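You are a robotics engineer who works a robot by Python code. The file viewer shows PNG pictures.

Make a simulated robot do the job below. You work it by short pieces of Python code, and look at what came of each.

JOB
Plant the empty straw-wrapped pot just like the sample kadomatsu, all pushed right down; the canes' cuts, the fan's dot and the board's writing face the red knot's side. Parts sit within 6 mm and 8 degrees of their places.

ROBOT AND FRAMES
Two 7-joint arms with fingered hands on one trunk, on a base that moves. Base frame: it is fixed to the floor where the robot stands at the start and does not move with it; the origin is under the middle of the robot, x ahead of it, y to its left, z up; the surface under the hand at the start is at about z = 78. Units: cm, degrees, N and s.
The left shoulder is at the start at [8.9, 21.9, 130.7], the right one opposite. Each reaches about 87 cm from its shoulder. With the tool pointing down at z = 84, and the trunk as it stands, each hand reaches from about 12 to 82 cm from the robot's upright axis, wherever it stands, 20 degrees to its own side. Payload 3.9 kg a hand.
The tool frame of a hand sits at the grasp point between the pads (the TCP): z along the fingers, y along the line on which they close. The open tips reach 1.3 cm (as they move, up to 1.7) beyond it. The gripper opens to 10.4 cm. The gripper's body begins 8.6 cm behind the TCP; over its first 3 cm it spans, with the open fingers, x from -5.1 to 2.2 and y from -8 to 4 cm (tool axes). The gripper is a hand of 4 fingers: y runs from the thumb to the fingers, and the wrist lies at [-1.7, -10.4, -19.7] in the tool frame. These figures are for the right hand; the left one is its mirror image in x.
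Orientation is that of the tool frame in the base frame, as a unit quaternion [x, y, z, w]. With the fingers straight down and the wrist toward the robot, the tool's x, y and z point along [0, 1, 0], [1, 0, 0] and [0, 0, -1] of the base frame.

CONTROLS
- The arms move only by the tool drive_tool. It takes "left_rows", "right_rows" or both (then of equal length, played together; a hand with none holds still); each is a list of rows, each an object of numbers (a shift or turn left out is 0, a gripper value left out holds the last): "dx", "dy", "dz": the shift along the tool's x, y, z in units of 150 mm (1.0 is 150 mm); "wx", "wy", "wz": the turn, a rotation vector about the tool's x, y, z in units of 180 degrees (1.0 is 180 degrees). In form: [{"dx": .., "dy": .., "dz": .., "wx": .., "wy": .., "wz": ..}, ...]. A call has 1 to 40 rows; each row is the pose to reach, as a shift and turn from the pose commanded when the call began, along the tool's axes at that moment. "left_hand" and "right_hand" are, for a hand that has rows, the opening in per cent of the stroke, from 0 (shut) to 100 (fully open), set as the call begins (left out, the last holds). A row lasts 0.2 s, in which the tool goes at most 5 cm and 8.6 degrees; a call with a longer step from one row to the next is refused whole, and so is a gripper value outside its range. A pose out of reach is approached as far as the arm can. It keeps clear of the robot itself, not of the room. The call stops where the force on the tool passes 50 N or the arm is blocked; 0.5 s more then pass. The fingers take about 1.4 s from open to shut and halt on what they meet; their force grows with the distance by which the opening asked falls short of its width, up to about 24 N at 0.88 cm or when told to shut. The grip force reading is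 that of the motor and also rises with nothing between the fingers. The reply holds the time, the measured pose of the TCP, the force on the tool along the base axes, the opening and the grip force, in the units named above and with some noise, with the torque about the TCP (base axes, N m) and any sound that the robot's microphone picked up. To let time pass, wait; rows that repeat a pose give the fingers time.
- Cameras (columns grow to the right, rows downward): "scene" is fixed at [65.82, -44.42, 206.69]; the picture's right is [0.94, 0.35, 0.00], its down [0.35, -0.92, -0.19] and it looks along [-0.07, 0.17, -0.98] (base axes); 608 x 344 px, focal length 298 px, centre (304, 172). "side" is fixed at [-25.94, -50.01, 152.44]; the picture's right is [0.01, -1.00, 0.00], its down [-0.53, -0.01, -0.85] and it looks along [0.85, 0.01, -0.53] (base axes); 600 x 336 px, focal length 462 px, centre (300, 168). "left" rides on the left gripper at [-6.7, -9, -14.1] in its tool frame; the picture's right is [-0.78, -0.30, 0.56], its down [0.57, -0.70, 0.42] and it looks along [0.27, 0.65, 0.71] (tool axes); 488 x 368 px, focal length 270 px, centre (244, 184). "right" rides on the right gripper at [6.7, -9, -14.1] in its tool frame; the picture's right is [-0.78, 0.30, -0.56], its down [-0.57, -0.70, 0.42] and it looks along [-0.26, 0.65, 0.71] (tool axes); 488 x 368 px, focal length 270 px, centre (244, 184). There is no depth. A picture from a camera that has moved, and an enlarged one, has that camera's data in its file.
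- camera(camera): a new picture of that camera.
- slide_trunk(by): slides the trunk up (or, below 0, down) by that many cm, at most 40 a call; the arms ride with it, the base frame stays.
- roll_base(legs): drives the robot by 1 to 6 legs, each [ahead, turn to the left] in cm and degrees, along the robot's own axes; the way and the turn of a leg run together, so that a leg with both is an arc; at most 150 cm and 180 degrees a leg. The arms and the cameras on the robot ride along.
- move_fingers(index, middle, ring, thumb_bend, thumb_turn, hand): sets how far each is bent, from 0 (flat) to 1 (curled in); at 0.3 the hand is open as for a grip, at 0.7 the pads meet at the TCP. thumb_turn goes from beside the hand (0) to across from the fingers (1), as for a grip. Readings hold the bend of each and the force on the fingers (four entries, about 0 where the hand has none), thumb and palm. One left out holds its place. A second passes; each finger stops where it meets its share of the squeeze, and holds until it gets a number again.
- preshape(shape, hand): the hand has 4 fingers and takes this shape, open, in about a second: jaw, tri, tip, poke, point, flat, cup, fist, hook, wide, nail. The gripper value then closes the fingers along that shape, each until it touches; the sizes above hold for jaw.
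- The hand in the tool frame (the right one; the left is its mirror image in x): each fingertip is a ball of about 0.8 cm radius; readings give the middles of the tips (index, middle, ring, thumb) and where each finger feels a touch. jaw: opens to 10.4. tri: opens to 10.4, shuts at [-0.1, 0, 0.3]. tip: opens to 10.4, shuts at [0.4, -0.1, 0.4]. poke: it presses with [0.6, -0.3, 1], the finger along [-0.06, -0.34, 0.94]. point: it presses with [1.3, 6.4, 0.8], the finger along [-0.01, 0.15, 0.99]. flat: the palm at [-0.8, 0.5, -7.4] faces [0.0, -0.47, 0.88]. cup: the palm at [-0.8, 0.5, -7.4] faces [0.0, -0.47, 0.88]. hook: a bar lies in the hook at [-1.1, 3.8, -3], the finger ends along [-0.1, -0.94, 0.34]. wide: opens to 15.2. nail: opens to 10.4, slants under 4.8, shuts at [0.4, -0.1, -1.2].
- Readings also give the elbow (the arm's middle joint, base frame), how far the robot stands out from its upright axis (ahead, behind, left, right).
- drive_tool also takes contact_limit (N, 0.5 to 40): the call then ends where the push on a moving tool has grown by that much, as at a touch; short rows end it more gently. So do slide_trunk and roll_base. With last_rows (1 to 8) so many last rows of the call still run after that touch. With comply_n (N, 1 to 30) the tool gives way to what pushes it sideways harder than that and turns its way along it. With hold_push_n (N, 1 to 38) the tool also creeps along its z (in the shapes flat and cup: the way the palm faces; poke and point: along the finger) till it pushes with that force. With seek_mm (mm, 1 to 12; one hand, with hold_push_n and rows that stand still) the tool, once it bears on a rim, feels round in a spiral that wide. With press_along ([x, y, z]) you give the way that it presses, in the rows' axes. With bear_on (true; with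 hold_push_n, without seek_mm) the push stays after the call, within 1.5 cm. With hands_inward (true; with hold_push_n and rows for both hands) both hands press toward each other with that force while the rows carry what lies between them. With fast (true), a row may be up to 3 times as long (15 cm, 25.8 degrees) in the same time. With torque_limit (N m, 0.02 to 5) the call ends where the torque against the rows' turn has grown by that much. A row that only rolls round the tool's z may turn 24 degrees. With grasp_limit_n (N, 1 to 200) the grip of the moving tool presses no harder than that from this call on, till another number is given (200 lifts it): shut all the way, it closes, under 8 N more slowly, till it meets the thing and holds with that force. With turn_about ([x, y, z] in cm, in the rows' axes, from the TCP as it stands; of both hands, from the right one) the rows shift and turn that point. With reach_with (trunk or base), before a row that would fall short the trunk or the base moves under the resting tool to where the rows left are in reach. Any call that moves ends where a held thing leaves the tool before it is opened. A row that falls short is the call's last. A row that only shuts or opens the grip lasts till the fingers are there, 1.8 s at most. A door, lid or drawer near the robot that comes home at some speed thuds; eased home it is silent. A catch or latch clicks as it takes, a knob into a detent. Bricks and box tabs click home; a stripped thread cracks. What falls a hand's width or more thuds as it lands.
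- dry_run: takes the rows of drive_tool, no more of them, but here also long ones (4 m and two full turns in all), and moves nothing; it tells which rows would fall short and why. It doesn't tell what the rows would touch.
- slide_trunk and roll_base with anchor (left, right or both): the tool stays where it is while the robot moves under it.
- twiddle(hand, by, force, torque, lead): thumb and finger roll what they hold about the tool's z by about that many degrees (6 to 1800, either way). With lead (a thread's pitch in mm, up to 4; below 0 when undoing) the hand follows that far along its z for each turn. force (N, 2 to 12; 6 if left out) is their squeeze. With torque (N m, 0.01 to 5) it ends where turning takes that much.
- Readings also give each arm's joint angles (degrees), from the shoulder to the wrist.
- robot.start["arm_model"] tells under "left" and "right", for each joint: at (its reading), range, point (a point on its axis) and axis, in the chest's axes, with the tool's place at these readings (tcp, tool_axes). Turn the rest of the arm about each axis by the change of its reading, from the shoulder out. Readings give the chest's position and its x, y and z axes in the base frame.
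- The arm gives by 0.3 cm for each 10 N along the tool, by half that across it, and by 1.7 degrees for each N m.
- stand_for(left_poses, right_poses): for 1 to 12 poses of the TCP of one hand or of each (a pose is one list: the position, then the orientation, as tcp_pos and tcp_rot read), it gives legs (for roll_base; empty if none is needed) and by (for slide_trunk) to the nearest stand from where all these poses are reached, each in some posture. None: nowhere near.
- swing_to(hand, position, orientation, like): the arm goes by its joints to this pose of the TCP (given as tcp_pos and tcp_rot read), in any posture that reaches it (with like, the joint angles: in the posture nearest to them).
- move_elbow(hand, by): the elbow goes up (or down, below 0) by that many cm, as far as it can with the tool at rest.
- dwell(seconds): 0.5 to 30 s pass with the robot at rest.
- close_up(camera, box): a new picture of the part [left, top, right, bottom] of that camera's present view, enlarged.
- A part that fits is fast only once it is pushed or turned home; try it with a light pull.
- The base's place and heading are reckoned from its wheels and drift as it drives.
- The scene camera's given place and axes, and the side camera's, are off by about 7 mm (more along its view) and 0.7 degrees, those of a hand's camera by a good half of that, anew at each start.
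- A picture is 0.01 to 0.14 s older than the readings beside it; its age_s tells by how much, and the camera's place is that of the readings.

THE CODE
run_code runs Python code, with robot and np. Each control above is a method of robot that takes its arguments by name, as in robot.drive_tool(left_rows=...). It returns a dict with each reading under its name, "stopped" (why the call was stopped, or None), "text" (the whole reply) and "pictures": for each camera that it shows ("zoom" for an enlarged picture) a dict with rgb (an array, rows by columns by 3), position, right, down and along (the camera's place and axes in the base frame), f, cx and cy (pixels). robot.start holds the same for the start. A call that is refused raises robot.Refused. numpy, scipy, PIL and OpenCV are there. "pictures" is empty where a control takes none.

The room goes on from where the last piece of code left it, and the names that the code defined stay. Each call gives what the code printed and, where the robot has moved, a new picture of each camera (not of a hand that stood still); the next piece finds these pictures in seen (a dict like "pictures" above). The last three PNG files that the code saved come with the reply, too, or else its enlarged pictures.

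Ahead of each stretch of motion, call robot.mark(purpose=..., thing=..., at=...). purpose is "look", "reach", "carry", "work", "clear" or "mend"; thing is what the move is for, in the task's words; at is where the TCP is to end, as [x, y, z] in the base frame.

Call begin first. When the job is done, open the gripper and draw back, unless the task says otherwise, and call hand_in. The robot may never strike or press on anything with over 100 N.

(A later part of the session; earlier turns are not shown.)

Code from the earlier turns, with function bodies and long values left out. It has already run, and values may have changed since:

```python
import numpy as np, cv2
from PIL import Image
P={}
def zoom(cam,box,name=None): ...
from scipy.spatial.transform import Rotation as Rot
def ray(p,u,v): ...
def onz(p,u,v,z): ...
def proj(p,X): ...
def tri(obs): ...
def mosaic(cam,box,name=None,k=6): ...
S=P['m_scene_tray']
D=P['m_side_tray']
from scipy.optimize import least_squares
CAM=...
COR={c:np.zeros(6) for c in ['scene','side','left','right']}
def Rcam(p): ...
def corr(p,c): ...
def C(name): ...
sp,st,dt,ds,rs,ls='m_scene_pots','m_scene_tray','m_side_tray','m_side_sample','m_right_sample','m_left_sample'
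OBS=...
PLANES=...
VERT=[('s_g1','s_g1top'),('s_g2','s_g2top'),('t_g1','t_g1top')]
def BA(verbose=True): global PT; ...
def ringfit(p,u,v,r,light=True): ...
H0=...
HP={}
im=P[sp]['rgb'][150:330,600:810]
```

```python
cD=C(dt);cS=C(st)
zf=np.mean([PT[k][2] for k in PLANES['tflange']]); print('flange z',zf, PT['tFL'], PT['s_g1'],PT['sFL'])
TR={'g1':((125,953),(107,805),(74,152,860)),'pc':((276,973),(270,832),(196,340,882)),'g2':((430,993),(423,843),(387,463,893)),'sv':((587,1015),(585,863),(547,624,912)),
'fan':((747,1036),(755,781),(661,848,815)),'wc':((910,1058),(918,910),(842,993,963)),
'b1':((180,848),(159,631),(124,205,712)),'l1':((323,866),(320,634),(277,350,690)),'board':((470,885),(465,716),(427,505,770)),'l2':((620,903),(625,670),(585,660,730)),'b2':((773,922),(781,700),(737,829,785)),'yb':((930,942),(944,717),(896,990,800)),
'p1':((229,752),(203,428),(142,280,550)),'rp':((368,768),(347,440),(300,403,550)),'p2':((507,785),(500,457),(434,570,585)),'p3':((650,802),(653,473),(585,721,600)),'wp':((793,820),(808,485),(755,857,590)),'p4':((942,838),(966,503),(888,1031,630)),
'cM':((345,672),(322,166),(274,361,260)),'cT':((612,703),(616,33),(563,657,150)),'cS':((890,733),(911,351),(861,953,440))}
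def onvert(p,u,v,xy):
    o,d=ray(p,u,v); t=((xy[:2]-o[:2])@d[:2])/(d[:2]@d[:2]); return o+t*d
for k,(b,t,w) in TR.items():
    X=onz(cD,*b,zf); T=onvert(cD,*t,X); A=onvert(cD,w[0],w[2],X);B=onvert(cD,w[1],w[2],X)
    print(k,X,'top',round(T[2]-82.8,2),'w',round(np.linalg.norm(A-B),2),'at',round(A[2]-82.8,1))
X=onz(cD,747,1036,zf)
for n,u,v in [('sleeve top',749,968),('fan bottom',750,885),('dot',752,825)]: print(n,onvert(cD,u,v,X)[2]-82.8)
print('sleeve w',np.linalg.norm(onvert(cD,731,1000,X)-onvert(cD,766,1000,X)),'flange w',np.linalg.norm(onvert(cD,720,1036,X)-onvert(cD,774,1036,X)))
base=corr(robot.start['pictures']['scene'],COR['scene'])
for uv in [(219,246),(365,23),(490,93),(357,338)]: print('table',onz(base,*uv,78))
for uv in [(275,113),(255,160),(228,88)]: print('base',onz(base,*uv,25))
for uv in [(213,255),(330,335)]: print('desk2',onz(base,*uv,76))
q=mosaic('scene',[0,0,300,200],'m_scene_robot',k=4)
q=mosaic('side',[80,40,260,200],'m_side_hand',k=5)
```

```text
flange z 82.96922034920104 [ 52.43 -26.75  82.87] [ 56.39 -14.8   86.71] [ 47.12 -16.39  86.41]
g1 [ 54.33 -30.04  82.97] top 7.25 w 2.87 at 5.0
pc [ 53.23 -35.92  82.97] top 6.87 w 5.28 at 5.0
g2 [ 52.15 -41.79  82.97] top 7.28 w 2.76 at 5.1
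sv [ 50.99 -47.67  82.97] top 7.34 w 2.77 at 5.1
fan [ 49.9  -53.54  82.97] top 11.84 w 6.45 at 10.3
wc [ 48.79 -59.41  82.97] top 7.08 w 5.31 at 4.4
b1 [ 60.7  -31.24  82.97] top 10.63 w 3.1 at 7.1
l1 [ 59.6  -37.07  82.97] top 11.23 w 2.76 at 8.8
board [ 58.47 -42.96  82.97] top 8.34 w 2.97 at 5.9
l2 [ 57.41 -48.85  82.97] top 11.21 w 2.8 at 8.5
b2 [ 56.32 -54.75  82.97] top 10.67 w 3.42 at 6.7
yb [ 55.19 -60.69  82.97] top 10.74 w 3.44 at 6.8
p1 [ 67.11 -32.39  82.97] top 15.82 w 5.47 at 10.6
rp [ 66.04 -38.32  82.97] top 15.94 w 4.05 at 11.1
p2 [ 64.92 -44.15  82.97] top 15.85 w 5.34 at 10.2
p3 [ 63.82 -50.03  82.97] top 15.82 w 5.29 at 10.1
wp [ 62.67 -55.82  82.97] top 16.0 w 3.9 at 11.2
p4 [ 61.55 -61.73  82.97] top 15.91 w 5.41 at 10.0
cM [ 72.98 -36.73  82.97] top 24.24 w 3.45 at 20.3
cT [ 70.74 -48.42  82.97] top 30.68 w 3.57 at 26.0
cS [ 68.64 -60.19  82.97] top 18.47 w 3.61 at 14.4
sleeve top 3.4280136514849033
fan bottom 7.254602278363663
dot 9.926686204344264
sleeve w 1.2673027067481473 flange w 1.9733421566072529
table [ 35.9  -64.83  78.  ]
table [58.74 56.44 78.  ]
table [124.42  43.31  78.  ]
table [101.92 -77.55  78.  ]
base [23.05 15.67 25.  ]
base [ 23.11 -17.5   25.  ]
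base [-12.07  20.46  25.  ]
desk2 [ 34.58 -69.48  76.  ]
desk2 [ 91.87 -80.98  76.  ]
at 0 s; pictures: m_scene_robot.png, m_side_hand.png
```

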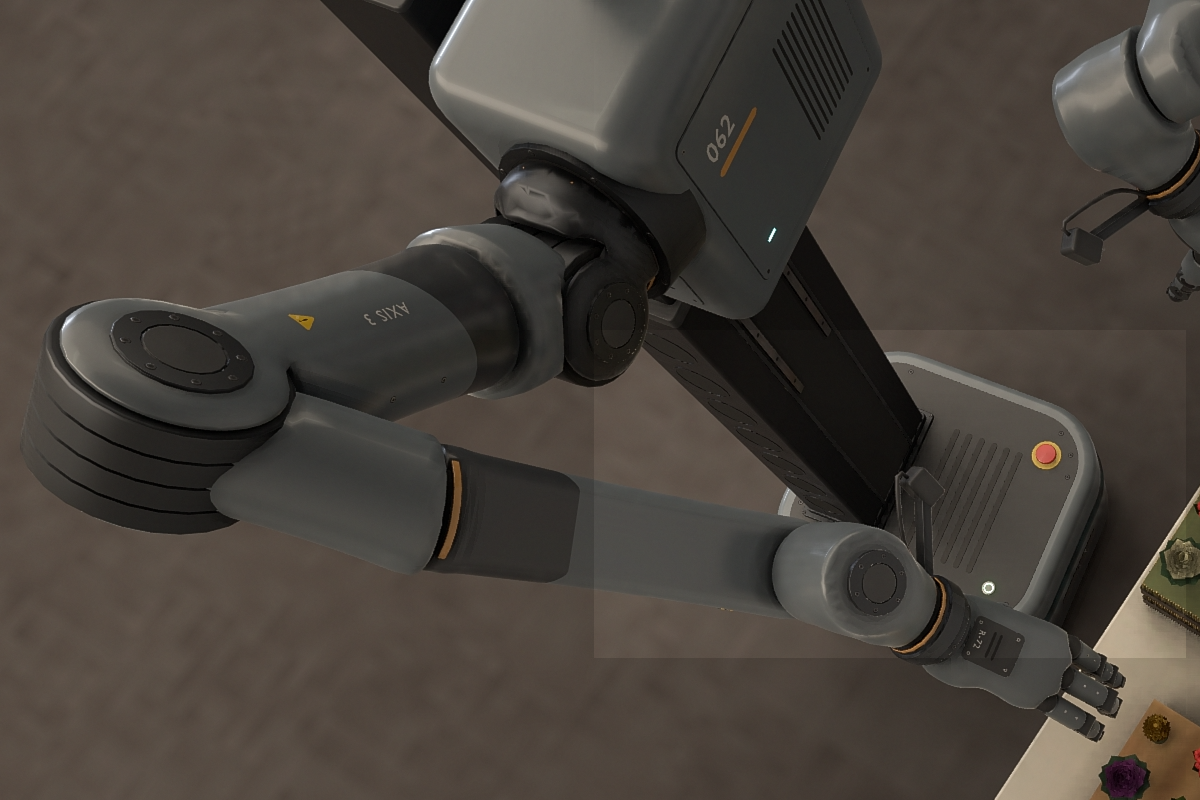

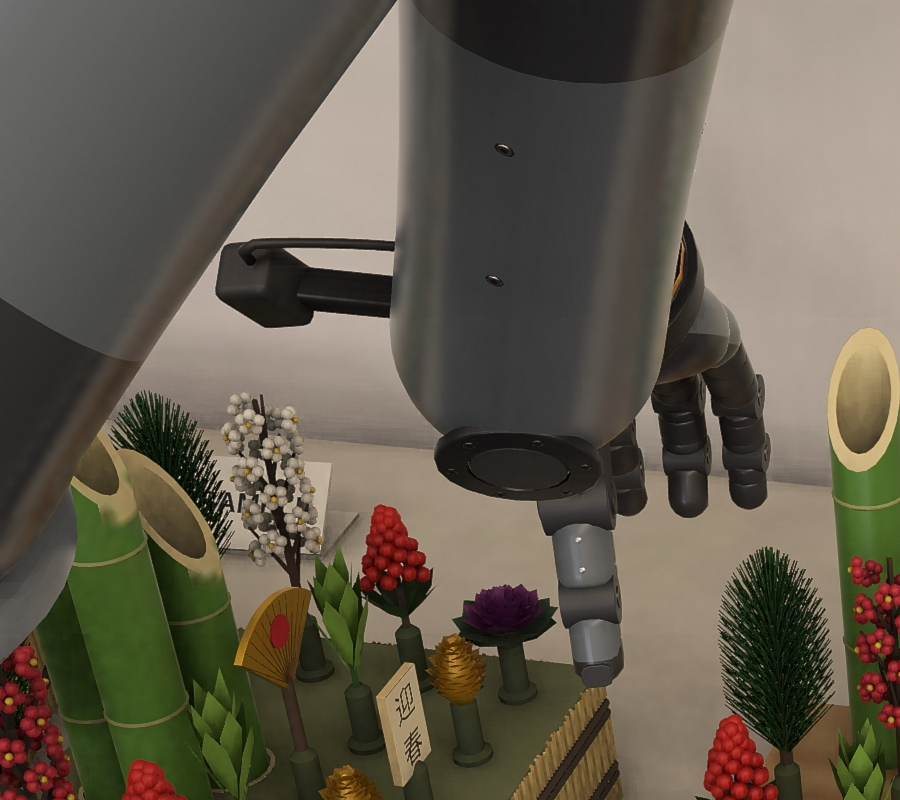

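```python
AM=robot.start['arm_model']
def fk(side,q,chest=np.zeros(3),Rc=np.eye(3)):
    m=AM[side]; R=np.eye(3); t=np.zeros(3); pts=[]; axs=[]
    for i in range(7):
        a=np.array(m['axis'][i]); a/=np.linalg.norm(a); p=np.array(m['point'][i])
        pts.append(R@p+t); axs.append(R@a)
        Ri=Rot.from_rotvec(a*np.radians(q[i]-m['at'][i])).as_matrix()
        t=t+R@(p-Ri@p); R=R@Ri
    T=R@np.array(m['tcp'])+t; Rt=R@np.array(m['tool_axes']).T
    return Rc@T+chest, Rc@Rt, np.array(pts)@Rc.T+chest, np.array(axs)@Rc.T
print(fk('right',AM['right']['at'],np.array([0.11,-0.06,129.49]))[:3])
def Rdown(yaw):  # yaw: heading of tool y (thumb->fingers)
    a=np.radians(yaw); y=np.array([np.cos(a),np.sin(a),0]); z=np.array([0,0,-1.]); return np.array([np.cross(y,z),y,z]).T
def quat(R): return list(map(float,Rot.from_matrix(R).as_quat()))
print(Rdown(0))
r=robot.dry_run(right_rows=[{'dz':-0.5},{'dz':-0.5,'dy':1.0}])
print(r)
poses=[[83.3,38.9,100]+quat(Rdown(45)),[86.8,16.8,100]+quat(Rdown(30)),[66,36,92]+quat(Rdown(50)),[68.6,-60.2,98]+quat(Rdown(-50)),[48.8,-59.4,88]+quat(Rdown(-70)),[54.3,-30,88]+quat(Rdown(-60))]
r=robot.stand_for(right_poses=poses); print(r)
# sample cane tops
for n,o in [('T',[(sp,452,309),(ls,47,128)]),('M',[(sp,362,398),(ls,359,252)]),('S',[(sp,421,477),(ds,352,91)])]:
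    print(n,tri([(C(a),u,v) for a,u,v in o]))
```

```text
(array([ 45.63, -31.53, 110.26]), array([[ 0.,  1.,  0.],
       [ 1., -0., -0.],
       [-0.,  0., -1.]]), array([[  7.09, -15.4 , 129.5 ],
       [  7.24, -22.35, 129.5 ],
       [  6.88, -27.67, 136.35],
       [  8.73, -41.13, 151.65],
       [ 17.05, -39.97, 144.08],
       [ 35.18, -33.2 , 129.92],
       [ 38.49, -33.21, 125.52]]))
[[-0.  1.  0.]
 [ 1.  0.  0.]
 [ 0.  0. -1.]]
{'stopped': None, 'text': 'right hand would fall short: row 1 (row 1: joint 2, 4 at its end (1 is at the shoulder); short by 6.3 cm and 0.0 degrees; another posture of the arm reaches the last pose; with reach_with the robot looks for a place from which the rows are in reach)\nright fingertips at the last pose, as now bent (base frame): [[66.4, -30.3, 117.3], [66.5, -32.6, 117.2], [66.4, -35.0, 117.6], [54.5, -31.5, 117.5]]', 'right hand would fall short': 'row 1 (row 1: joint 2, 4 at its end (1 is at the shoulder); short by 6.3 cm and 0.0 degrees; another posture of the arm reaches the last pose; with reach_with the robot looks for a place from which the rows are in reach)', 'right fingertips at the last pose, as now bent (base frame)': [[66.4, -30.3, 117.3], [66.5, -32.6, 117.2], [66.4, -35.0, 117.6], [54.5, -31.5, 117.5]], 'pictures': {}}
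{'stopped': None, 'text': 'legs: [[0.0, 21.8], [40.39, 0.0], [0.0, -21.8]]\nby: 0.0', 'legs': [[0.0, 21.8], [40.39, 0.0], [0.0, -21.8]], 'by': 0.0, 'pictures': {}}
T (array([ 64.6 ,   1.33, 116.41]), [array([ 0.1, -0.4]), array([ 0.9, -0.3])])
M (array([ 61.54,  -2.52, 110.12]), [array([ 0.1, -0.1]), array([ 0.3, -0.1])])
S (array([ 66.35,  -3.46, 104.03]), [array([-0.2,  1.6]), array([-2.7, -0.5])])
at 0 s; pictures: scene, side
```

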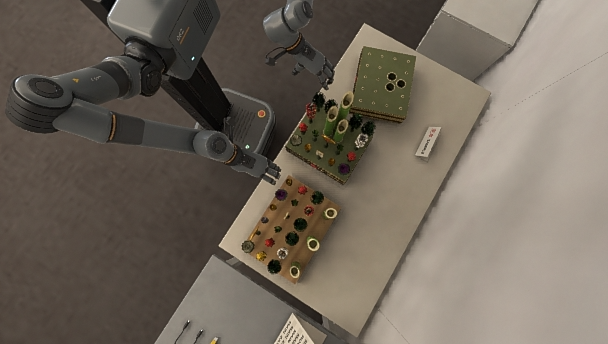

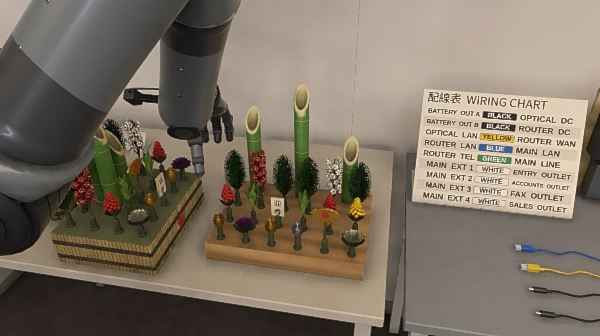

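```python
def Rz(a): return Rot.from_euler('z',a,degrees=True).as_matrix()
LIM=np.array(AM['right']['range'])
def ik(side,T,R,q0,chest,Rc,elbow_z=None,qn=None,it=60):
    q=np.array(q0,float)
    for _ in range(it):
        t,r,pts,ax=fk(side,q,chest,Rc)
        e=np.concatenate([(T-t)/30,Rot.from_matrix(R@r.T).as_rotvec()])
        J=np.vstack([np.cross(ax,t-pts).T/30,ax.T])
        if elbow_z is not None:
            Je=np.zeros(7); Je[:3]=np.cross(ax[:3],pts[3]-pts[:3])[:,2]/30
            J=np.vstack([J,0.3*Je]); e=np.append(e,0.3*(elbow_z-pts[3][2])/30)
        dq=J.T@np.linalg.solve(J@J.T+1e-4*np.eye(len(e)),e)
        if qn is not None:
            N=np.eye(7)-np.linalg.pinv(J)@J; dq+=0.3*N@np.radians(qn-q)
        m=np.abs(dq).max()
        if m>0.3: dq*=0.3/m
        q=np.clip(q+np.degrees(dq),LIM[:,0],LIM[:,1])
        if m<1e-4: break
    t,r,pts,ax=fk(side,q,chest,Rc)
    return q,np.linalg.norm(T-t)+30*np.linalg.norm(Rot.from_matrix(R@r.T).as_rotvec()),pts
def segd(p,a,b):
    t=np.clip((p-a)@(b-a)/((b-a)@(b-a)),0,1); return np.linalg.norm(p-a-t*(b-a))
tg=[('pot p1',[83.3,38.9,100],45),('pot p4',[86.8,16.8,100],30),('pot wc',[66,36,91],40),('pot pc',[69.7,14,91],10),('pot pc',[69.7,14,91],40),('pot fan',[73.4,26,96],9),('pot cT',[83.5,27.6,110],9),('mid',[88,-12,115],0),
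 ('cS',[68.6,-60.2,96],-10),('cS',[68.6,-60.2,96],-100),('wc',[48.8,-59.4,88],-100),('g1',[54.3,-30,88],-100),('g1',[54.3,-30,88],-10),('fan',[49.9,-53.5,93],-10)]
for B,h,cz in [((24,9),25,138),((27,8),20,138)]:
    ch=np.array([B[0],B[1],cz]);Rc=Rz(h); print(B,h,cz,'shoulder',ch+Rc@[7.1,-22.3,0])
    for n,T,yaw in tg:
        for ez in [128,136,144]:
            q,e,pts=ik('right',np.array(T),Rdown(yaw),[60,70,-40,90,20,10,60],ch,Rc,ez)
            cl=min(segd(np.array([64.6,1.3,116.4]),pts[3],pts[5]),segd(np.array([64.6,1.3,116.4]),pts[1],pts[3]),segd(np.array([61.5,-2.5,110]),pts[3],pts[5]))
            print(n,yaw,ez,np.round(q),round(e,1),pts[3].round(),'clear',round(cl,1))
    break
```

```text
(24, 9) 25 138 shoulder [ 39.86  -8.21 138.  ]
pot p1 45 128 [ 63.  30. -81.  78.  38. -48.  60.] 0.0 [ 68.  -2. 128.] clear 11.4
pot p1 45 136 [  82.   31. -107.   79.   46.  -35.   79.] 0.0 [ 69.   0. 136.] clear 18.1
pot p1 45 144 [ 103.   19. -143.   77.   39.  -13.  120.] 0.0 [ 66.   7. 144.] clear 24.3
pot p4 30 128 [ 41.  61. -67. 105.  29. -51.  66.] 0.0 [ 65. -21. 128.] clear 11.2
pot p4 30 136 [ 65.  66. -97. 106.  28. -41.  85.] 0.0 [ 68. -19. 136.] clear 13.5
pot p4 30 144 [  91.   60. -132.  104.   20.  -29.  114.] 0.0 [ 69. -13. 144.] clear 15.2
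pot wc 40 128 [  67.   27. -108.   95.   17.  -56.  106.] 0.0 [ 67.  -1. 128.] clear 8.8
pot wc 40 136 [  86.   19. -128.   96.   22.  -47.  129.] 0.0 [ 67.   5. 136.] clear 16.1
pot wc 40 144 [ 111.   -4. -147.   95.   18.  -30.  172.] 10.7 [ 58.  16. 144.] clear 26.2
pot pc 10 128 [  48.   58. -103.  119.    3.  -72.  121.] 0.0 [ 65. -19. 128.] clear 3.0
pot pc 10 136 [  76.   51. -132.  120.   10.  -66.  144.] 0.0 [ 70. -11. 136.] clear 3.7
pot pc 10 144 [ 100.   28. -147.  121.   14.  -56.  172.] 13.9 [ 69.   3. 144.] clear 12.5
pot pc 40 128 [ 37.  66. -91. 118.  -5. -46.  92.] 0.0 [ 62. -24. 128.] clear 3.2
pot pc 40 136 [  70.   61. -129.  116.  -11.  -44.  123.] 0.0 [ 68. -17. 136.] clear 0.7
pot pc 40 144 [  97.   41. -147.  116.  -18.  -45.  161.] 17.6 [ 70.  -4. 144.] clear 8.5
pot fan 9 128 [ 59.  42. -95. 108.  21. -77. 115.] 0.0 [ 68. -10. 128.] clear 7.1
pot fan 9 136 [  79.   40. -116.  110.   30.  -69.  130.] 0.0 [ 70.  -5. 136.] clear 12.3
pot fan 9 144 [ 100.   29. -136.  110.   38.  -55.  149.] 0.0 [ 69.   3. 144.] clear 17.1
pot cT 9 128 [ 55.  43. -65. 105.  31. -86.  87.] 0.0 [ 68. -10. 128.] clear 13.2
pot cT 9 136 [ 72.  50. -84. 107.  41. -76.  99.] 0.0 [ 70. -10. 136.] clear 18.5
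pot cT 9 144 [  92.   51. -106.  108.   50.  -64.  110.] 0.0 [ 70.  -8. 144.] clear 22.7
mid 0 128 [-14.  69.  10. 124.  43. -74.  51.] 0.0 [ 50. -34. 128.] clear 26.4
mid 0 136 [-23.  85.  12. 124.  49. -62.  62.] 0.0 [ 50. -35. 136.] clear 26.9
mid 0 144 [-46. 101.  27. 123.  53. -49.  72.] 0.0 [ 51. -34. 144.] clear 26.9
cS -10 128 [-45.  55.  37.  66.  95. -41. -34.] 0.0 [ 36. -36. 128.] clear 35.8
cS -10 136 [-55.  76.  14.  59. 143. -28. -52.] 0.0 [ 40. -38. 136.] clear 36.1
cS -10 144 [-22. 101. -75.  69.  80.  37.  53.] 1.9 [ 50. -35. 141.] clear 35.0
cS -100 128 [-40.  61.  17.  76.  35. -68. 106.] 0.0 [ 39. -36. 128.] clear 35.6
cS -100 136 [-49.  80.   1.  78.  54. -55. 120.] 0.0 [ 43. -37. 136.] clear 35.9
cS -100 144 [  69.  100. -147.   81.   76.  -24.  140.] 16.6 [ 57. -31. 144.] clear 33.6
wc -100 128 [-60.  41.  18.  86.  20. -52. 112.] 0.0 [ 26. -33. 128.] clear 36.3
wc -100 136 [-66.  65.  -2.  87.  27. -40. 139.] 4.3 [ 33. -37. 135.] clear 36.5
wc -100 144 [-66.  94. -34.  87.  24. -23. 169.] 8.3 [ 44. -37. 142.] clear 36.5
g1 -100 128 [-54.  53. -13. 123.   9. -87. 154.] 0.0 [ 31. -35. 128.] clear 18.5
g1 -100 136 [-44.  85. -34. 127.  25. -76. 172.] 4.9 [ 44. -37. 136.] clear 18.5
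g1 -100 144 [  88.   83. -147.  144.   21.  -79.  172.] 61.5 [ 64. -24. 145.] clear 6.2
g1 -10 128 [-66.  19.   8. 119.   8. -19.  34.] 7.8 [ 17. -24. 126.] clear 30.0
g1 -10 136 [-66.  47.   2. 110. -60. -14. 127.] 18.4 [ 26. -34. 131.] clear 26.4
g1 -10 144 [ -66.   42.   21.  143. -164.   18.  172.] 65.7 [ 24. -33. 131.] clear 17.9
fan -10 128 [-66.  26.  45.  94.  92. -39. -42.] 0.0 [ 20. -28. 128.] clear 36.5
fan -10 136 [-66.  40.  35.  95. 115. -24. -48.] 19.6 [ 24. -33. 131.] clear 36.5
fan -10 144 [-66.  50.  20.  97.  17.  20.  60.] 44.4 [ 28. -35. 132.] clear 36.5
at 0 s; pictures: none, as the robot has not moved
```

```python
SAMP=[(np.array([64.3,0.5,87]),np.array([64.3,0.5,115]),1.9),(np.array([61.2,-3.8,87]),np.array([61.2,-3.8,108.5]),1.9),(np.array([66,-4.7,87]),np.array([66,-4.7,102.5]),1.9),
      (np.array([54,3.2,100]),np.array([76,-1,100]),2.7),(np.array([53,-2.6,100.5]),np.array([75,-6.7,100.5]),2),
      (np.array([73,-36.7,83]),np.array([73,-36.7,105]),1.9),(np.array([70.7,-48.4,83]),np.array([70.7,-48.4,111.5]),1.9)]
def armclear(pts,obs=SAMP):
    W=pts[5]; best=99
    ch=[(pts[1],pts[3],6.5,7.5),(pts[3],pts[4],7.5,6),(pts[4],W,6,4.8)]
    for a,b,ra,rb in ch:
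        s=np.linspace(0,1,12)[:,None]; X=a+s*(b-a); r=ra+s[:,0]*(rb-ra)
        for c,d,ro in obs:
            t=np.clip((X-c)@(d-c)/((d-c)@(d-c)),0,1)[:,None]
            best=min(best,(np.linalg.norm(X-c-t*(d-c),axis=1)-r-ro).min())
    return best
def swivel(pts,side):
    S=pts[1];W=pts[5];E=pts[3];n=(W-S)/np.linalg.norm(W-S)
    dn=np.array([0,0,-1.]);dn-=n*(dn@n);dn/=np.linalg.norm(dn); o=np.cross(n,dn)*(1 if side=='right' else -1)*-1
    return np.degrees(np.arctan2((E-S)@o,(E-S)@dn))
def iks(side,T,R,q0,chest,Rc,sw,it=40):
    q=np.array(q0,float)
    for _ in range(it):
        t,r,pts,ax=fk(side,q,chest,Rc)
        e=np.concatenate([(T-t)/30,Rot.from_matrix(R@r.T).as_rotvec()])
        J=np.vstack([np.cross(ax,t-pts).T/30,ax.T])
        s0=swivel(pts,side); Je=np.zeros(7)
        for i in range(4):
            pp=pts.copy(); pp[i+1:]+=1e-3*np.cross(ax[i],pts[i+1:]-pts[i]); Je[i]=np.radians(swivel(pp,side)-s0)/1e-3
        J=np.vstack([J,Je*.5]);e=np.append(e,.5*np.radians(sw-s0))
        dq=J.T@np.linalg.solve(J@J.T+1e-4*np.eye(7),e); m=np.abs(dq).max()
        if m>.4: dq*=.4/m
        q=q+np.degrees(dq)
        if m<1e-3: break
    q=(q+180)%360-180
    t,r,pts,ax=fk(side,q,chest,Rc)
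    return q,np.linalg.norm(T-t)+30*np.linalg.norm(Rot.from_matrix(R@r.T).as_rotvec()),pts
for s in ['left','right']: print(s,swivel(fk(s,AM[s]['at'])[2],s))
def table(side,S,h,cz,tg):
    sg=1 if side=='left' else -1
    Rc=Rz(h); ch=np.array([S[0],S[1],cz])-Rc@[7.1,22.3*sg,0]; print(side,'base',ch,h,'edge',47.3-ch[:2]@[.9826,-.1857])
    for n,T,yaw in tg:
        out=''
        for sw in [30,50,70,90,110,130]:
            q,e,pts=iks(side,np.array(T),Rdown(yaw),[30,60,-40,90,20,-40,80] if side=='right' else [30,60,-40,90,20,-40,80],ch,Rc,sw)
            if abs(q[4])>150 or abs(q[6])>160:
                q2=q.copy();q2[4]=(q[4])%360-180;q2[6]=(q[6])%360-180;q2[5]*=-1
            mg=np.minimum(q-LIM[:,0],LIM[:,1]-q); mg[[4,6]]=99
            out+=' | %s c%5.1f m%4d j%d'%('ok ' if e<.3 else 'far',armclear(pts),mg.min(),mg.argmin()+1)
        print('%-8s%5d'%(n,yaw),out)
tg=[('pot p1',[83.3,38.9,100],30),('pot p4',[86.8,16.8,100],10),('pot wc',[66,36,91],10),('pot pc',[69.7,14,91],10),('pot pc',[69.7,14,91],-20),('pot fan',[73.4,26,96],9),('pot cT',[83.5,27.6,110],9),('mid',[88,-12,115],-10),
 ('cS',[68.6,-60.2,96],-10),('cS',[68.6,-60.2,96],-60),('wc',[48.8,-59.4,88],-100),('wc',[48.8,-59.4,88],-50),('g1',[54.3,-30,88],-100),('g1',[54.3,-30,88],-10),('fan',[49.9,-53.5,93],-10)]
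table('left',(40,-6),-35,136,tg)
table('right',(40,-4),15,136,tg)
```

```text
left 80.34923943526645
right 142.4013307777486
left base [ 21.39 -20.19 136.  ] -35 edge 22.528821474605948
pot p1     30  | ok  c 10.8 m  48 j1 | ok  c 16.4 m  36 j1 | ok  c 20.3 m  26 j1 | ok  c 22.3 m  16 j1 | ok  c 23.4 m   6 j1 | ok  c 23.9 m  -2 j1
pot p4     10  | ok  c  5.0 m  40 j4 | ok  c  8.3 m  38 j1 | ok  c 10.6 m  27 j1 | ok  c 12.2 m  16 j1 | ok  c 13.0 m   4 j1 | ok  c 13.5 m -15 j1
pot wc     10  | ok  c 11.5 m  34 j2 | ok  c 16.9 m  26 j1 | ok  c 21.2 m  14 j1 | ok  c 24.1 m   4 j1 | ok  c 25.6 m  -3 j1 | far c 26.2 m  -9 j1
pot pc     10  | ok  c  4.3 m  17 j2 | ok  c  6.6 m  19 j1 | ok  c  7.6 m   9 j1 | ok  c  7.6 m   2 j1 | ok  c  7.6 m  -3 j1 | ok  c  7.6 m -10 j1
pot pc    -20  | ok  c  5.9 m  21 j2 | ok  c  9.3 m  22 j1 | ok  c 11.6 m  12 j1 | ok  c 12.3 m   3 j1 | ok  c 12.3 m  -4 j1 | far c 12.6 m  -9 j1
pot fan     9  | ok  c  8.4 m  33 j2 | ok  c 13.9 m  25 j1 | ok  c 18.0 m  13 j1 | ok  c 18.7 m   2 j1 | ok  c 18.9 m  -8 j1 | far c 19.0 m -17 j1
pot cT      9  | ok  c 10.9 m  32 j6 | ok  c 17.5 m  31 j1 | ok  c 21.0 m  16 j1 | ok  c 23.2 m   1 j1 | ok  c 24.3 m -16 j1 | ok  c 24.8 m -39 j1
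mid       -10  | ok  c -3.9 m  18 j6 | ok  c  1.1 m  19 j4 | ok  c  7.2 m  18 j4 | ok  c 12.4 m  18 j4 | ok  c 16.2 m  -8 j1 | ok  c 18.1 m  16 j4
cS        -10  | ok  c  6.6 m  22 j2 | ok  c  5.7 m  30 j2 | ok  c  5.3 m  33 j6 | ok  c  5.5 m  38 j2 | ok  c  6.3 m  37 j2 | ok  c  7.3 m  24 j3
cS        -60  | ok  c  0.7 m  32 j2 | ok  c  0.6 m  42 j2 | ok  c  0.5 m  49 j2 | ok  c  0.6 m  52 j2 | ok  c  0.7 m  36 j3 | ok  c  0.7 m  19 j3
wc       -100  | ok  c  4.8 m  30 j2 | ok  c  4.1 m  37 j2 | ok  c  8.0 m  41 j2 | ok  c  9.4 m  41 j2 | ok  c  8.7 m  26 j3 | ok  c  8.5 m  13 j3
wc        -50  | ok  c  7.4 m  25 j2 | ok  c  7.3 m  30 j2 | ok  c 11.2 m  32 j2 | ok  c 13.3 m  31 j2 | ok  c 13.7 m  25 j3 | ok  c 15.2 m  14 j3
g1       -100  | ok  c  2.2 m  16 j4 | ok  c  1.2 m  16 j4 | ok  c -1.3 m  16 j4 | ok  c -3.6 m  18 j4 | ok  c -0.7 m  26 j4 | ok  c  5.9 m   8 j3
g1        -10  | ok  c  1.0 m  23 j4 | ok  c -3.2 m  21 j4 | ok  c -2.7 m  18 j4 | ok  c  5.9 m  17 j4 | ok  c 13.0 m   6 j3 | ok  c 17.8 m  -1 j3
fan       -10  | ok  c  7.8 m  13 j6 | ok  c  8.2 m  12 j6 | ok  c 12.9 m  16 j6 | ok  c 15.7 m  23 j6 | ok  c 16.9 m  28 j2 | ok  c 19.5 m  22 j2
right base [ 27.37  15.7  136.  ] 15 edge 23.321940582085766
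pot p1     30  | ok  c -3.8 m  30 j2 | ok  c -6.3 m  40 j2 | ok  c -0.5 m  47 j2 | ok  c  5.7 m  51 j2 | ok  c 11.4 m  38 j3 | ok  c 16.1 m  22 j3
pot p4     10  | ok  c -6.8 m  36 j6 | ok  c -4.3 m  35 j4 | ok  c -0.2 m  33 j4 | ok  c  3.7 m  31 j4 | ok  c  7.0 m  31 j4 | ok  c  9.3 m  13 j3
pot wc     10  | ok  c -0.9 m  28 j6 | ok  c -4.3 m  27 j6 | ok  c -5.0 m  29 j6 | ok  c  2.1 m  35 j6 | ok  c  8.9 m  26 j3 | ok  c 14.8 m  17 j3
pot pc     10  | ok  c  1.1 m  22 j4 | ok  c -0.8 m  21 j4 | ok  c -1.9 m  19 j4 | ok  c -4.0 m  18 j4 | ok  c -4.3 m  16 j3 | ok  c -1.7 m   0 j3
pot pc    -20  | ok  c -0.3 m  21 j6 | ok  c -1.9 m  18 j6 | ok  c -3.1 m  20 j6 | ok  c -4.8 m  19 j4 | ok  c -1.0 m  18 j3 | ok  c  3.1 m   5 j3
pot fan     9  | ok  c -0.7 m  29 j6 | ok  c -3.6 m  28 j6 | ok  c -5.8 m  27 j4 | ok  c -0.0 m  26 j4 | ok  c  5.4 m  25 j4 | ok  c  9.8 m  13 j3
pot cT      9  | ok  c -5.6 m  17 j6 | ok  c -3.3 m  20 j6 | ok  c  3.5 m  27 j6 | ok  c  9.9 m  29 j4 | ok  c 15.3 m  28 j4 | ok  c 19.1 m  23 j3
mid       -10  | ok  c  7.6 m  17 j6 | ok  c 14.2 m  20 j4 | ok  c 17.6 m  19 j4 | ok  c 19.4 m  18 j4 | ok  c 20.0 m  19 j4 | ok  c 20.0 m -19 j3
cS        -10  | ok  c 10.0 m  45 j4 | ok  c 10.5 m  46 j4 | ok  c 10.8 m  42 j1 | ok  c 10.9 m  38 j1 | ok  c 10.9 m  36 j1 | ok  c 10.9 m  37 j1
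cS        -60  | ok  c  3.7 m  53 j1 | ok  c  3.7 m  42 j1 | ok  c  3.7 m  33 j1 | ok  c  3.7 m  26 j1 | ok  c  3.7 m  20 j1 | ok  c  3.7 m  17 j1
wc       -100  | ok  c 15.1 m  42 j2 | ok  c 15.0 m  33 j1 | ok  c 15.0 m  23 j1 | ok  c 15.0 m  15 j1 | ok  c 15.0 m   9 j1 | ok  c 15.0 m   5 j1
wc        -50  | ok  c 19.5 m  41 j1 | ok  c 23.5 m  30 j1 | ok  c 23.5 m  20 j1 | ok  c 23.5 m  12 j1 | ok  c 23.5 m   5 j1 | far c 23.8 m   2 j1
g1       -100  | ok  c  9.2 m  21 j2 | ok  c 10.3 m  18 j1 | ok  c 10.3 m  13 j1 | ok  c 10.3 m  11 j1 | ok  c 10.3 m  11 j1 | ok  c 10.3 m  17 j1
g1        -10  | ok  c 15.1 m   5 j2 | ok  c 19.7 m  16 j1 | ok  c 22.2 m   5 j1 | ok  c 22.9 m  -2 j1 | ok  c 22.9 m  -7 j1 | ok  c 22.9 m -10 j1
fan       -10  | ok  c 20.7 m  37 j6 | ok  c 25.1 m  27 j1 | ok  c 25.1 m  16 j1 | ok  c 25.1 m   6 j1 | ok  c 25.1 m  -1 j1 | ok  c 25.1 m  -7 j1
at 0 s; pictures: none, as the robot has not moved
```

```python
m=AM['left']; pp=np.array(m['point']); 
_,_,pts,_=fk('left',m['at']); print(np.linalg.norm(pts[3]-pts[1]),np.linalg.norm(pts[5]-pts[3]), np.linalg.norm(pts[5]-pts[1]))
# wrist centre = intersection of axes 6 and 7
t,R,pts,ax=fk('left',m['at']); print(R.T@(pts[5]-t),R.T@(pts[6]-t),R.T@ax[6])
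for j4 in [2,10,20,30,40,50,60,90,120,144]:
    q=list(m['at']);q[3]=j4; p_=fk('left',q)[2]; print(j4,round(np.linalg.norm(p_[5]-p_[1]),1),end='; ')
print()
def apts(S,T,yaw,sw,side):
    sg=1 if side=='left' else -1
    W=np.array(T)+Rdown(yaw)@[1.7*sg,-10.4,-19.7]; d=np.linalg.norm(W-S); n=(W-S)/d
    L1,L2=29.1,34.3
    a=(L1**2-L2**2+d*d)/(2*d); r=np.sqrt(max(L1**2-a*a,0))
    dn=np.array([0,0,-1.]);dn-=n*(dn@n);dn/=np.linalg.norm(dn); o=np.cross(n,dn)*sg
    E=S+a*n+r*(np.cos(np.radians(sw))*dn+np.sin(np.radians(sw))*o)
    return np.array([S,S,S,E,E+(W-E)*.3,W,W]),d
tg=[('pot p1',[83.3,38.9,100],[30,50]),('pot p4',[86.8,16.8,100],[10,30]),('pot wc',[66,36,91],[10,40]),('pot b1',[71.6,37,95],[10,40]),('pot pc',[69.7,14,91],[-20,10]),('pot fan',[73.4,26,96],[9]),('pot cT',[83.5,27.6,110],[9]),('mid',[86,-12,120],[-10]),
 ('cS',[68.6,-60.2,96],[-10,-30]),('p4',[61.5,-61.7,96],[-10,-30,-60]),('wc',[48.8,-59.4,88],[-100,-50]),('g1',[54.3,-30,88],[-100,-10,-50]),('b1',[60.7,-31.2,91],[-100,-50]),('l1',[59.6,-37,92],[-100,-50]),('fan',[49.9,-53.5,93],[-10])]
res=[]
for side in ['left','right']:
  for sx in [30,35,40,45]:
    for sy in [-20,-15,-10,-5,0]:
      for cz in [130,136,142,147]:
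        S=np.array([sx,sy,cz],float); worst=(99,''); far=(0,'')
        for n,T,ys in tg:
            best=-99;bd=99
            for y in ys:
                c=99
                for sw in [50,75,100]:
                    p_,d=apts(S,T,y,sw,side); c=min(c,armclear(p_))
                if d<60.5: best=max(best,c)
                bd=min(bd,d)
            worst=min(worst,(round(best,1),n)); far=max(far,(round(bd,1),n))
        res.append((worst,far,side,sx,sy,cz))
for r in sorted(res,reverse=True)[:25]: print(r)
```

```text
29.069987960093826 34.33339045302692 36.24745094485956
[  1.68 -10.44 -19.65] [  1.67  -7.13 -15.26] [-0.  -0.6 -0.8]
2 63.3; 10 63.2; 20 62.6; 30 61.5; 40 60.0; 50 58.0; 60 55.6; 90 46.0; 120 33.3; 144 21.8; 
((np.float64(1.7), 'l1'), (np.float64(59.2), 'pot p1'), 'left', 40, -10, 142)
((np.float64(1.7), 'l1'), (np.float64(58.6), 'pot p1'), 'left', 45, -10, 147)
((np.float64(1.7), 'g1'), (np.float64(60.2), 'pot p1'), 'left', 45, -15, 142)
((np.float64(1.6), 'l1'), (np.float64(60.5), 'pot p1'), 'left', 35, -10, 136)
((np.float64(1.2), 'l1'), (np.float64(59.4), 'pot p1'), 'left', 30, -5, 130)
((np.float64(0.3), 'g1'), (np.float64(58.9), 'cS'), 'left', 40, -5, 142)
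((np.float64(-0.1), 'l1'), (np.float64(59.8), 'wc'), 'left', 45, -5, 147)
((np.float64(-0.2), 'l1'), (np.float64(59.1), 'pot p1'), 'left', 35, -10, 130)
((np.float64(-0.3), 'l1'), (np.float64(58.3), 'pot p1'), 'left', 45, -15, 136)
((np.float64(-0.4), 'l1'), (np.float64(58.4), 'cS'), 'left', 35, -5, 136)
((np.float64(-0.7), 'l1'), (np.float64(56.4), 'pot p1'), 'left', 45, -10, 142)
((np.float64(-1.3), 'l1'), (np.float64(59.7), 'pot p1'), 'left', 40, -15, 130)
((np.float64(-1.6), 'l1'), (np.float64(57.3), 'pot p1'), 'left', 40, -10, 136)
((np.float64(-2.7), 'pot p4'), (np.float64(60.2), 'cS'), 'right', 35, -5, 136)
((np.float64(-2.7), 'l1'), (np.float64(56.6), 'cS'), 'left', 35, -5, 130)
((np.float64(-2.8), 'pot pc'), (np.float64(58.4), 'pot p1'), 'right', 45, -10, 147)
((np.float64(-2.9), 'l1'), (np.float64(56.4), 'cS'), 'left', 40, -5, 136)
((np.float64(-3.0), 'l1'), (np.float64(54.3), 'pot p1'), 'left', 45, -10, 136)
((np.float64(-3.3), 'pot pc'), (np.float64(59.3), 'pot p1'), 'right', 40, -10, 142)
((np.float64(-3.3), 'l1'), (np.float64(57.3), 'cS'), 'left', 45, -5, 142)
((np.float64(-3.6), 'l1'), (np.float64(56.9), 'pot p1'), 'left', 45, -15, 130)
((np.float64(-4.5), 'pot fan'), (np.float64(59.2), 'pot p1'), 'right', 35, -10, 130)
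((np.float64(-4.5), 'pot fan'), (np.float64(56.3), 'pot p1'), 'right', 45, -10, 142)
((np.float64(-4.6), 'pot fan'), (np.float64(57.3), 'pot p1'), 'right', 40, -10, 136)
((np.float64(-4.7), 'pot pc'), (np.float64(59.9), 'pot p1'), 'right', 45, -15, 142)
at 0 s; pictures: none, as the robot has not moved
```

```python
def table2(side,S,h,cz,tg,sws=(45,75,105)):
    sg=1 if side=='left' else -1
    Rc=Rz(h); ch=np.array([S[0],S[1],cz])-Rc@[7.1,22.3*sg,0]; print(side,'base',ch,h,'edge',47.3-ch[:2]@[.9826,-.1857])
    for n,T,ys in tg:
      for yaw in ys:
        out=''
        for sw in sws:
            q,e,pts=iks(side,np.array(T),Rdown(yaw),[30,60,-40,90,20,-40,80],ch,Rc,sw)
            if q[5]>0: q[4]=q[4]%360-180;q[6]=q[6]%360-180;q[5]*=-1
            out+=' | %s c%5.1f %s'%('' if e<.3 else 'FAR',armclear(pts),' '.join('%4d'%a for a in q))
        print('%-8s%5d'%(n,yaw),out)
tg+= [('p1',[67.1,-32.4,96],[-10,-50,-100]),('p2',[64.9,-44.2,96],[-10,-50,-100]),('cT',[70.7,-48.4,107],[-10,-30])]
table2('left',(40,-10),-32,143,tg)
cb=corr(P['m_scene_robot'],COR['scene'])
for z in [105,110,115,120]: print(z,onz(cb,765,315,z),onz(cb,880,65,z))
```

```text
left base [ 22.16 -25.15 143.  ] -32 edge 20.853776141243376
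pot p1     30  |  c 13.4  -17   48   41   54   45  -45    4 |  c 17.6  -27   58   24   56   60  -35   16 |  c 20.4  -33   70    5   57   75  -24   25
pot p1     50  |  c 12.1  -16   47   37   57   26  -48   37 |  c 16.6  -27   58   19   59   40  -41   53 |  c 19.5  -33   72    0   60   52  -30   68
pot p4     10  |  c  6.0  -21   34   31   90   32  -53   13 |  c 10.0  -33   53   16   91   39  -40   34 |  c 12.2  -41   74    1   90   37  -24   62
pot p4     30  |  c  3.8  -20   34   26   91   15  -58   42 |  c  7.8  -31   54   11   92   24  -49   65 |  c 10.1  -38   76   -2   92   27  -38   89
pot wc     10  |  c 16.1  -29   24   60   70   61  -50  -40 |  c 21.2  -42   34   40   70   78  -35  -33 |  c 24.3  -51   48   23   70  100  -22  -33
pot wc     40  |  c 13.4  -31   18   51   78   29  -40   11 |  c 18.3  -45   31   30   78   31  -29   38 |  c 21.1  -54   48    9   74   17  -15   79
pot b1     10  |  c 17.0  -27   32   57   67   60  -51  -33 |  c 22.4  -40   42   39   68   77  -37  -26 |  c 24.6  -49   55   23   68   99  -24  -25
pot b1     40  |  c 14.3  -29   26   49   76   29  -45   17 |  c 20.1  -43   39   30   76   35  -34   39 |  c 22.3  -53   56   11   75   32  -20   69
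pot pc    -20  |  c  8.9  -33   10   41  101   55  -55  -44 |  c 11.9  -47   29   24  101   65  -36  -30 |  c 12.3  -56   51    9  101   68  -14  -12
pot pc     10  |  c  6.4  -37    6   31  106   24  -42    3 |  c  7.6  -50   28   14  103   16  -29   37 |  c  7.6  -56   52    0   97  -12  -18   91
pot fan     9  |  c 13.4  -31   20   48   93   45  -51  -13 |  c 17.3  -47   36   31   93   52  -34    4 |  c 18.4  -58   55   15   92   46  -15   33
pot cT      9  |  c 15.1  -26   40   50   90   49  -65   -2 |  c 20.7  -44   54   40   91   62  -48    9 |  c 23.6  -63   71   34   91   75  -29   20
mid       -10  |  c  5.4   -8   46   15  127   32  -87   34 |  c 13.9  -22   72   14  128   45  -69   52 |  c 20.1  -57   97   37  127   51  -48   69
cS        -10  |  c  6.3   42    6  -70   66    4  -78   97 |  c  5.8   58   13  -91   71   25  -74  112 |  c  6.5   75   12 -112   74   43  -66  126
cS        -30  |  c  4.6   38   12  -67   73    3  -66   78 |  c  4.3   55   20  -90   77   19  -62   96 |  c  4.6   74   19 -113   79   32  -54  115
p4        -10  |  c 11.5   42    2  -76   68    5  -84  103 |  c 10.3   59    7  -95   73   27  -80  119 |  c 11.3   77    5 -113   76   46  -71  133
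p4        -30  |  c 10.3   39    8  -74   76    2  -72   86 |  c  9.1   57   14  -94   80   19  -69  104 |  c  9.7   77   12 -115   83   34  -60  122
p4        -60  |  c  6.9   35   15  -69   82    9  -55   53 |  c  6.3   54   22  -91   84   17  -48   76 |  c  6.4   75   20 -115   85   22  -39  101
wc       -100  |  c  7.9   30   13  -78   80   25  -37   13 |  c 10.2   50   17 -101   79   21  -25   44 |  c  8.6   68   11 -124   74   -3  -14   96
wc        -50  |  c 10.4   33    7  -90   75   -6  -60   87 |  c 14.4   53    7 -109   78    7  -59  107 |  c 13.7   72    1 -128   80   19  -54  128
g1       -100  |  c  4.6  -20   39  -37  117   40  -45  -38 |  c  1.6    0   59  -64  117   29  -25   -7 |  c -0.7   35   65 -104  105  -40   -7   83
g1        -10  |  c  2.3   12   47  -90  111  -22  -81  121 |  c  3.6   43   44 -122  114   -5  -85  146 |  c 13.2   67   28 -144  116   10  -82  170
g1        -50  |  c  6.3  -13   49  -61  112  -29  -41   70 |  c  0.9   19   60  -96  112  -32  -49  102 |  c  3.2   52   52 -132  112  -28  -58  129
b1       -100  |  c  2.4  -14   37  -29  116   48  -54  -42 |  c  0.7    2   59  -53  117   50  -33  -22 |  c  1.9   37   70  -98  113   13   -9   31
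b1        -50  |  c  5.7  -16   44  -47  115  -11  -42   48 |  c  1.3    9   62  -75  115  -19  -43   83 |  c  2.9   47   63 -117  114  -25  -47  116
l1       -100  |  c  3.2   -4   39  -40  115   42  -50  -28 |  c  0.6   17   57  -68  115   40  -31   -3 |  c  5.8   51   61 -110  108   -5   -9   61
l1        -50  |  c  4.4   -1   44  -60  114  -13  -50   60 |  c  0.8   27   56  -91  114  -14  -51   91 |  c  8.6   60   52 -125  114  -14  -53  121
fan       -10  |  c 10.5   35    8  -91   88    1  -95  119 |  c 16.5   57    9 -108   92   24  -91  138 |  c 16.8   78    2 -122   95   43  -80  155
p1        -10  |  c  3.9    0   43  -53  117  -13  -75   87 |  c  1.9   27   59  -83  120   -2  -76  113 |  c 10.3   63   58 -121  122    6  -72  138
p1        -50  |  c  4.4  -12   41  -36  120    4  -50   32 |  c  1.2    7   64  -61  120    0  -43   65 |  c  5.7   48   72 -107  118  -13  -39  103
p1       -100  |  c  2.2   -6   37  -22  115   55  -63  -42 |  c  1.0    6   60  -43  117   64  -42  -29 |  c  6.8   40   74  -86  118   63  -18  -10
p2        -10  |  c  1.7   21   31  -69  104   -6  -85   97 |  c  7.1   46   40  -94  108   11  -83  120 |  c 11.3   73   36 -119  110   25  -74  142
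p2        -50  |  c  1.5   11   37  -58  109    0  -57   53 |  c  3.6   36   50  -85  111    2  -53   81 |  c 10.6   67   49 -118  110    1  -47  112
p2       -100  |  c  1.3   12   35  -42  107   48  -56  -24 |  c  3.1   31   51  -68  108   53  -36   -6 |  c  5.2   61   55 -106  107   38  -14   28
cT        -10  |  c  4.1   30   28  -57  107    4  -95   86 |  c 10.9   53   42  -80  111   23  -88  107 |  c 11.8   81   44 -107  114   38  -75  127
cT        -30  |  c  1.8   26   32  -53  111    6  -82   66 |  c  9.0   48   48  -77  115   20  -74   89 |  c 11.8   79   51 -108  116   28  -62  111
105 [  8.21  -9.49 105.  ] [  7.52  17.91 105.  ]
110 [ 11.04 -11.18 110.  ] [ 10.39  14.87 110.  ]
115 [ 13.88 -12.88 115.  ] [ 13.26  11.83 115.  ]
120 [ 16.72 -14.58 120.  ] [ 16.13   8.79 120.  ]
at 0 s; pictures: none, as the robot has not moved
```

```python
def legs_end(legs,x=np.array([-0.04,-0.21]),h=-0.1):
    x=x.copy()
    for a,t in legs:
        c=a*np.sinc(np.radians(t/2)/np.pi); x=x+c*np.array([np.cos(np.radians(h+t/2)),np.sin(np.radians(h+t/2))]); h+=t
    return x,h
s=least_squares(lambda v: legs_end([[4,v[0]],[v[1],0],[6,-32-v[0]]])[0]-[22,-25],[-50,24])
legs=[[4,round(s.x[0],1)],[round(s.x[1],1),0],[6,round(-32-s.x[0],1)]]; print(legs,legs_end(legs))
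robot.mark(purpose='reach',thing='pine sprig in the tray',at=[66,-50,127])
r=robot.slide_trunk(by=13); print(r['text'])
assert r['left_tcp_pos'][2]>125
r=robot.roll_base(legs=[[float(a),float(b)] for a,b in legs]); print(r['text'])
```

```text
[[4, np.float64(-53.1)], [np.float64(23.7), 0], [6, np.float64(21.1)]] (array([ 21.99, -24.96]), np.float64(-32.1))
time: 2.1
left_tcp_pos: [50.51, 1.94, 127.2]
left_tcp_rot: [0.707, 0.707, -0.001, 0.0]
left_wrist_force: [0.8, -0.6, -0.5]
left_wrist_torque: [0.01, 0.01, 0.01]
left_finger_gap: 10.36
left_finger_force: 0.1
left_shape: jaw
left_bend: [0.3, 0.3, 0.3, 0.3, 0.98]
left_finger forces: [0.1, 0.1, 0.1, 0.2, 0.0, 0.1]
left_fingertips: [[-1.28, 5.93, 0.32], [1.12, 5.95, 0.36], [3.45, 5.98, 0.03], [0.02, -5.96, 0.11]]
left_joint angles: [69.2, 48.8, -49.2, 113.5, -127.0, 95.2, -111.4]
left_elbow: [33.56, 36.71, 140.82]
right_tcp_pos: [45.62, -31.53, 123.15]
right_tcp_rot: [0.708, 0.707, 0.0, 0.0]
right_wrist_force: [-0.5, 0.3, -0.3]
right_wrist_torque: [-0.01, 0.03, 0.02]
right_finger_gap: 10.35
right_finger_force: 0.0
right_shape: jaw
right_bend: [0.3, 0.3, 0.3, 0.3, 0.98]
right_finger forces: [0.0, 0.0, 0.0, 0.1, 0.0, 0.0]
right_fingertips: [[1.25, 5.88, 0.29], [-1.18, 5.98, 0.48], [-3.47, 6.04, -0.02], [-0.04, -6.03, 0.07]]
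right_joint angles: [4.1, 142.1, -28.1, 143.6, 45.8, -16.6, 91.6]
right_elbow: [8.64, -41.17, 164.49]
trunk travel left (down, up): [-87.7, 6.3]
robot x, y, heading: [-0.04, -0.21, -0.1]
stands out: [58.3, 23.5, 43.8, 48.8]
chest position: [0.05, -0.01, 142.49]
chest axes: [[1.0, 0.0, -0.0003], [0.0, 1.0, 0.0004], [0.0003, -0.0004, 1.0]]
time: 8.1
left_tcp_pos: [68.01, -48.28, 127.3]
left_tcp_rot: [0.868, 0.497, 0.0, -0.001]
left_wrist_force: [0.3, 0.4, -0.9]
left_wrist_torque: [-0.03, 0.0, -0.02]
left_finger_gap: 10.36
left_finger_force: 0.1
left_shape: jaw
left_bend: [0.3, 0.3, 0.3, 0.3, 0.98]
left_finger forces: [0.1, 0.1, 0.0, 0.1, 0.1, 0.0]
left_fingertips: [[-1.28, 5.93, 0.32], [1.12, 5.95, 0.36], [3.45, 5.98, 0.03], [0.02, -5.96, 0.11]]
left_joint angles: [69.3, 48.9, -49.2, 113.6, -126.9, 95.3, -111.3]
left_elbow: [71.06, -10.11, 140.15]
right_tcp_pos: [46.85, -74.87, 123.11]
right_tcp_rot: [0.868, 0.496, 0.0, -0.002]
right_wrist_force: [0.1, 0.3, 0.0]
right_wrist_torque: [-0.01, -0.02, 0.0]
right_finger_gap: 10.37
right_finger_force: 0.0
right_shape: jaw
right_bend: [0.3, 0.3, 0.3, 0.3, 0.98]
right_finger forces: [0.0, 0.1, 0.0, 0.0, 0.1, 0.1]
right_fingertips: [[1.25, 5.88, 0.29], [-1.18, 5.98, 0.48], [-3.47, 6.04, -0.02], [-0.04, -6.03, 0.07]]
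right_joint angles: [4.3, 142.2, -28.3, 143.8, 45.9, -16.6, 91.5]
right_elbow: [9.91, -64.38, 164.62]
trunk travel left (down, up): [-87.7, 6.3]
robot x, y, heading: [23.32, -24.23, -30.3]
stands out: [58.3, 24.0, 43.9, 48.6]
chest position: [23.6, -24.58, 142.39]
chest axes: [[0.8625, -0.5061, -0.0011], [0.5061, 0.8625, -0.0003], [0.0011, -0.0003, 1.0]]
at 8 s; pictures: scene, right, left, side
```

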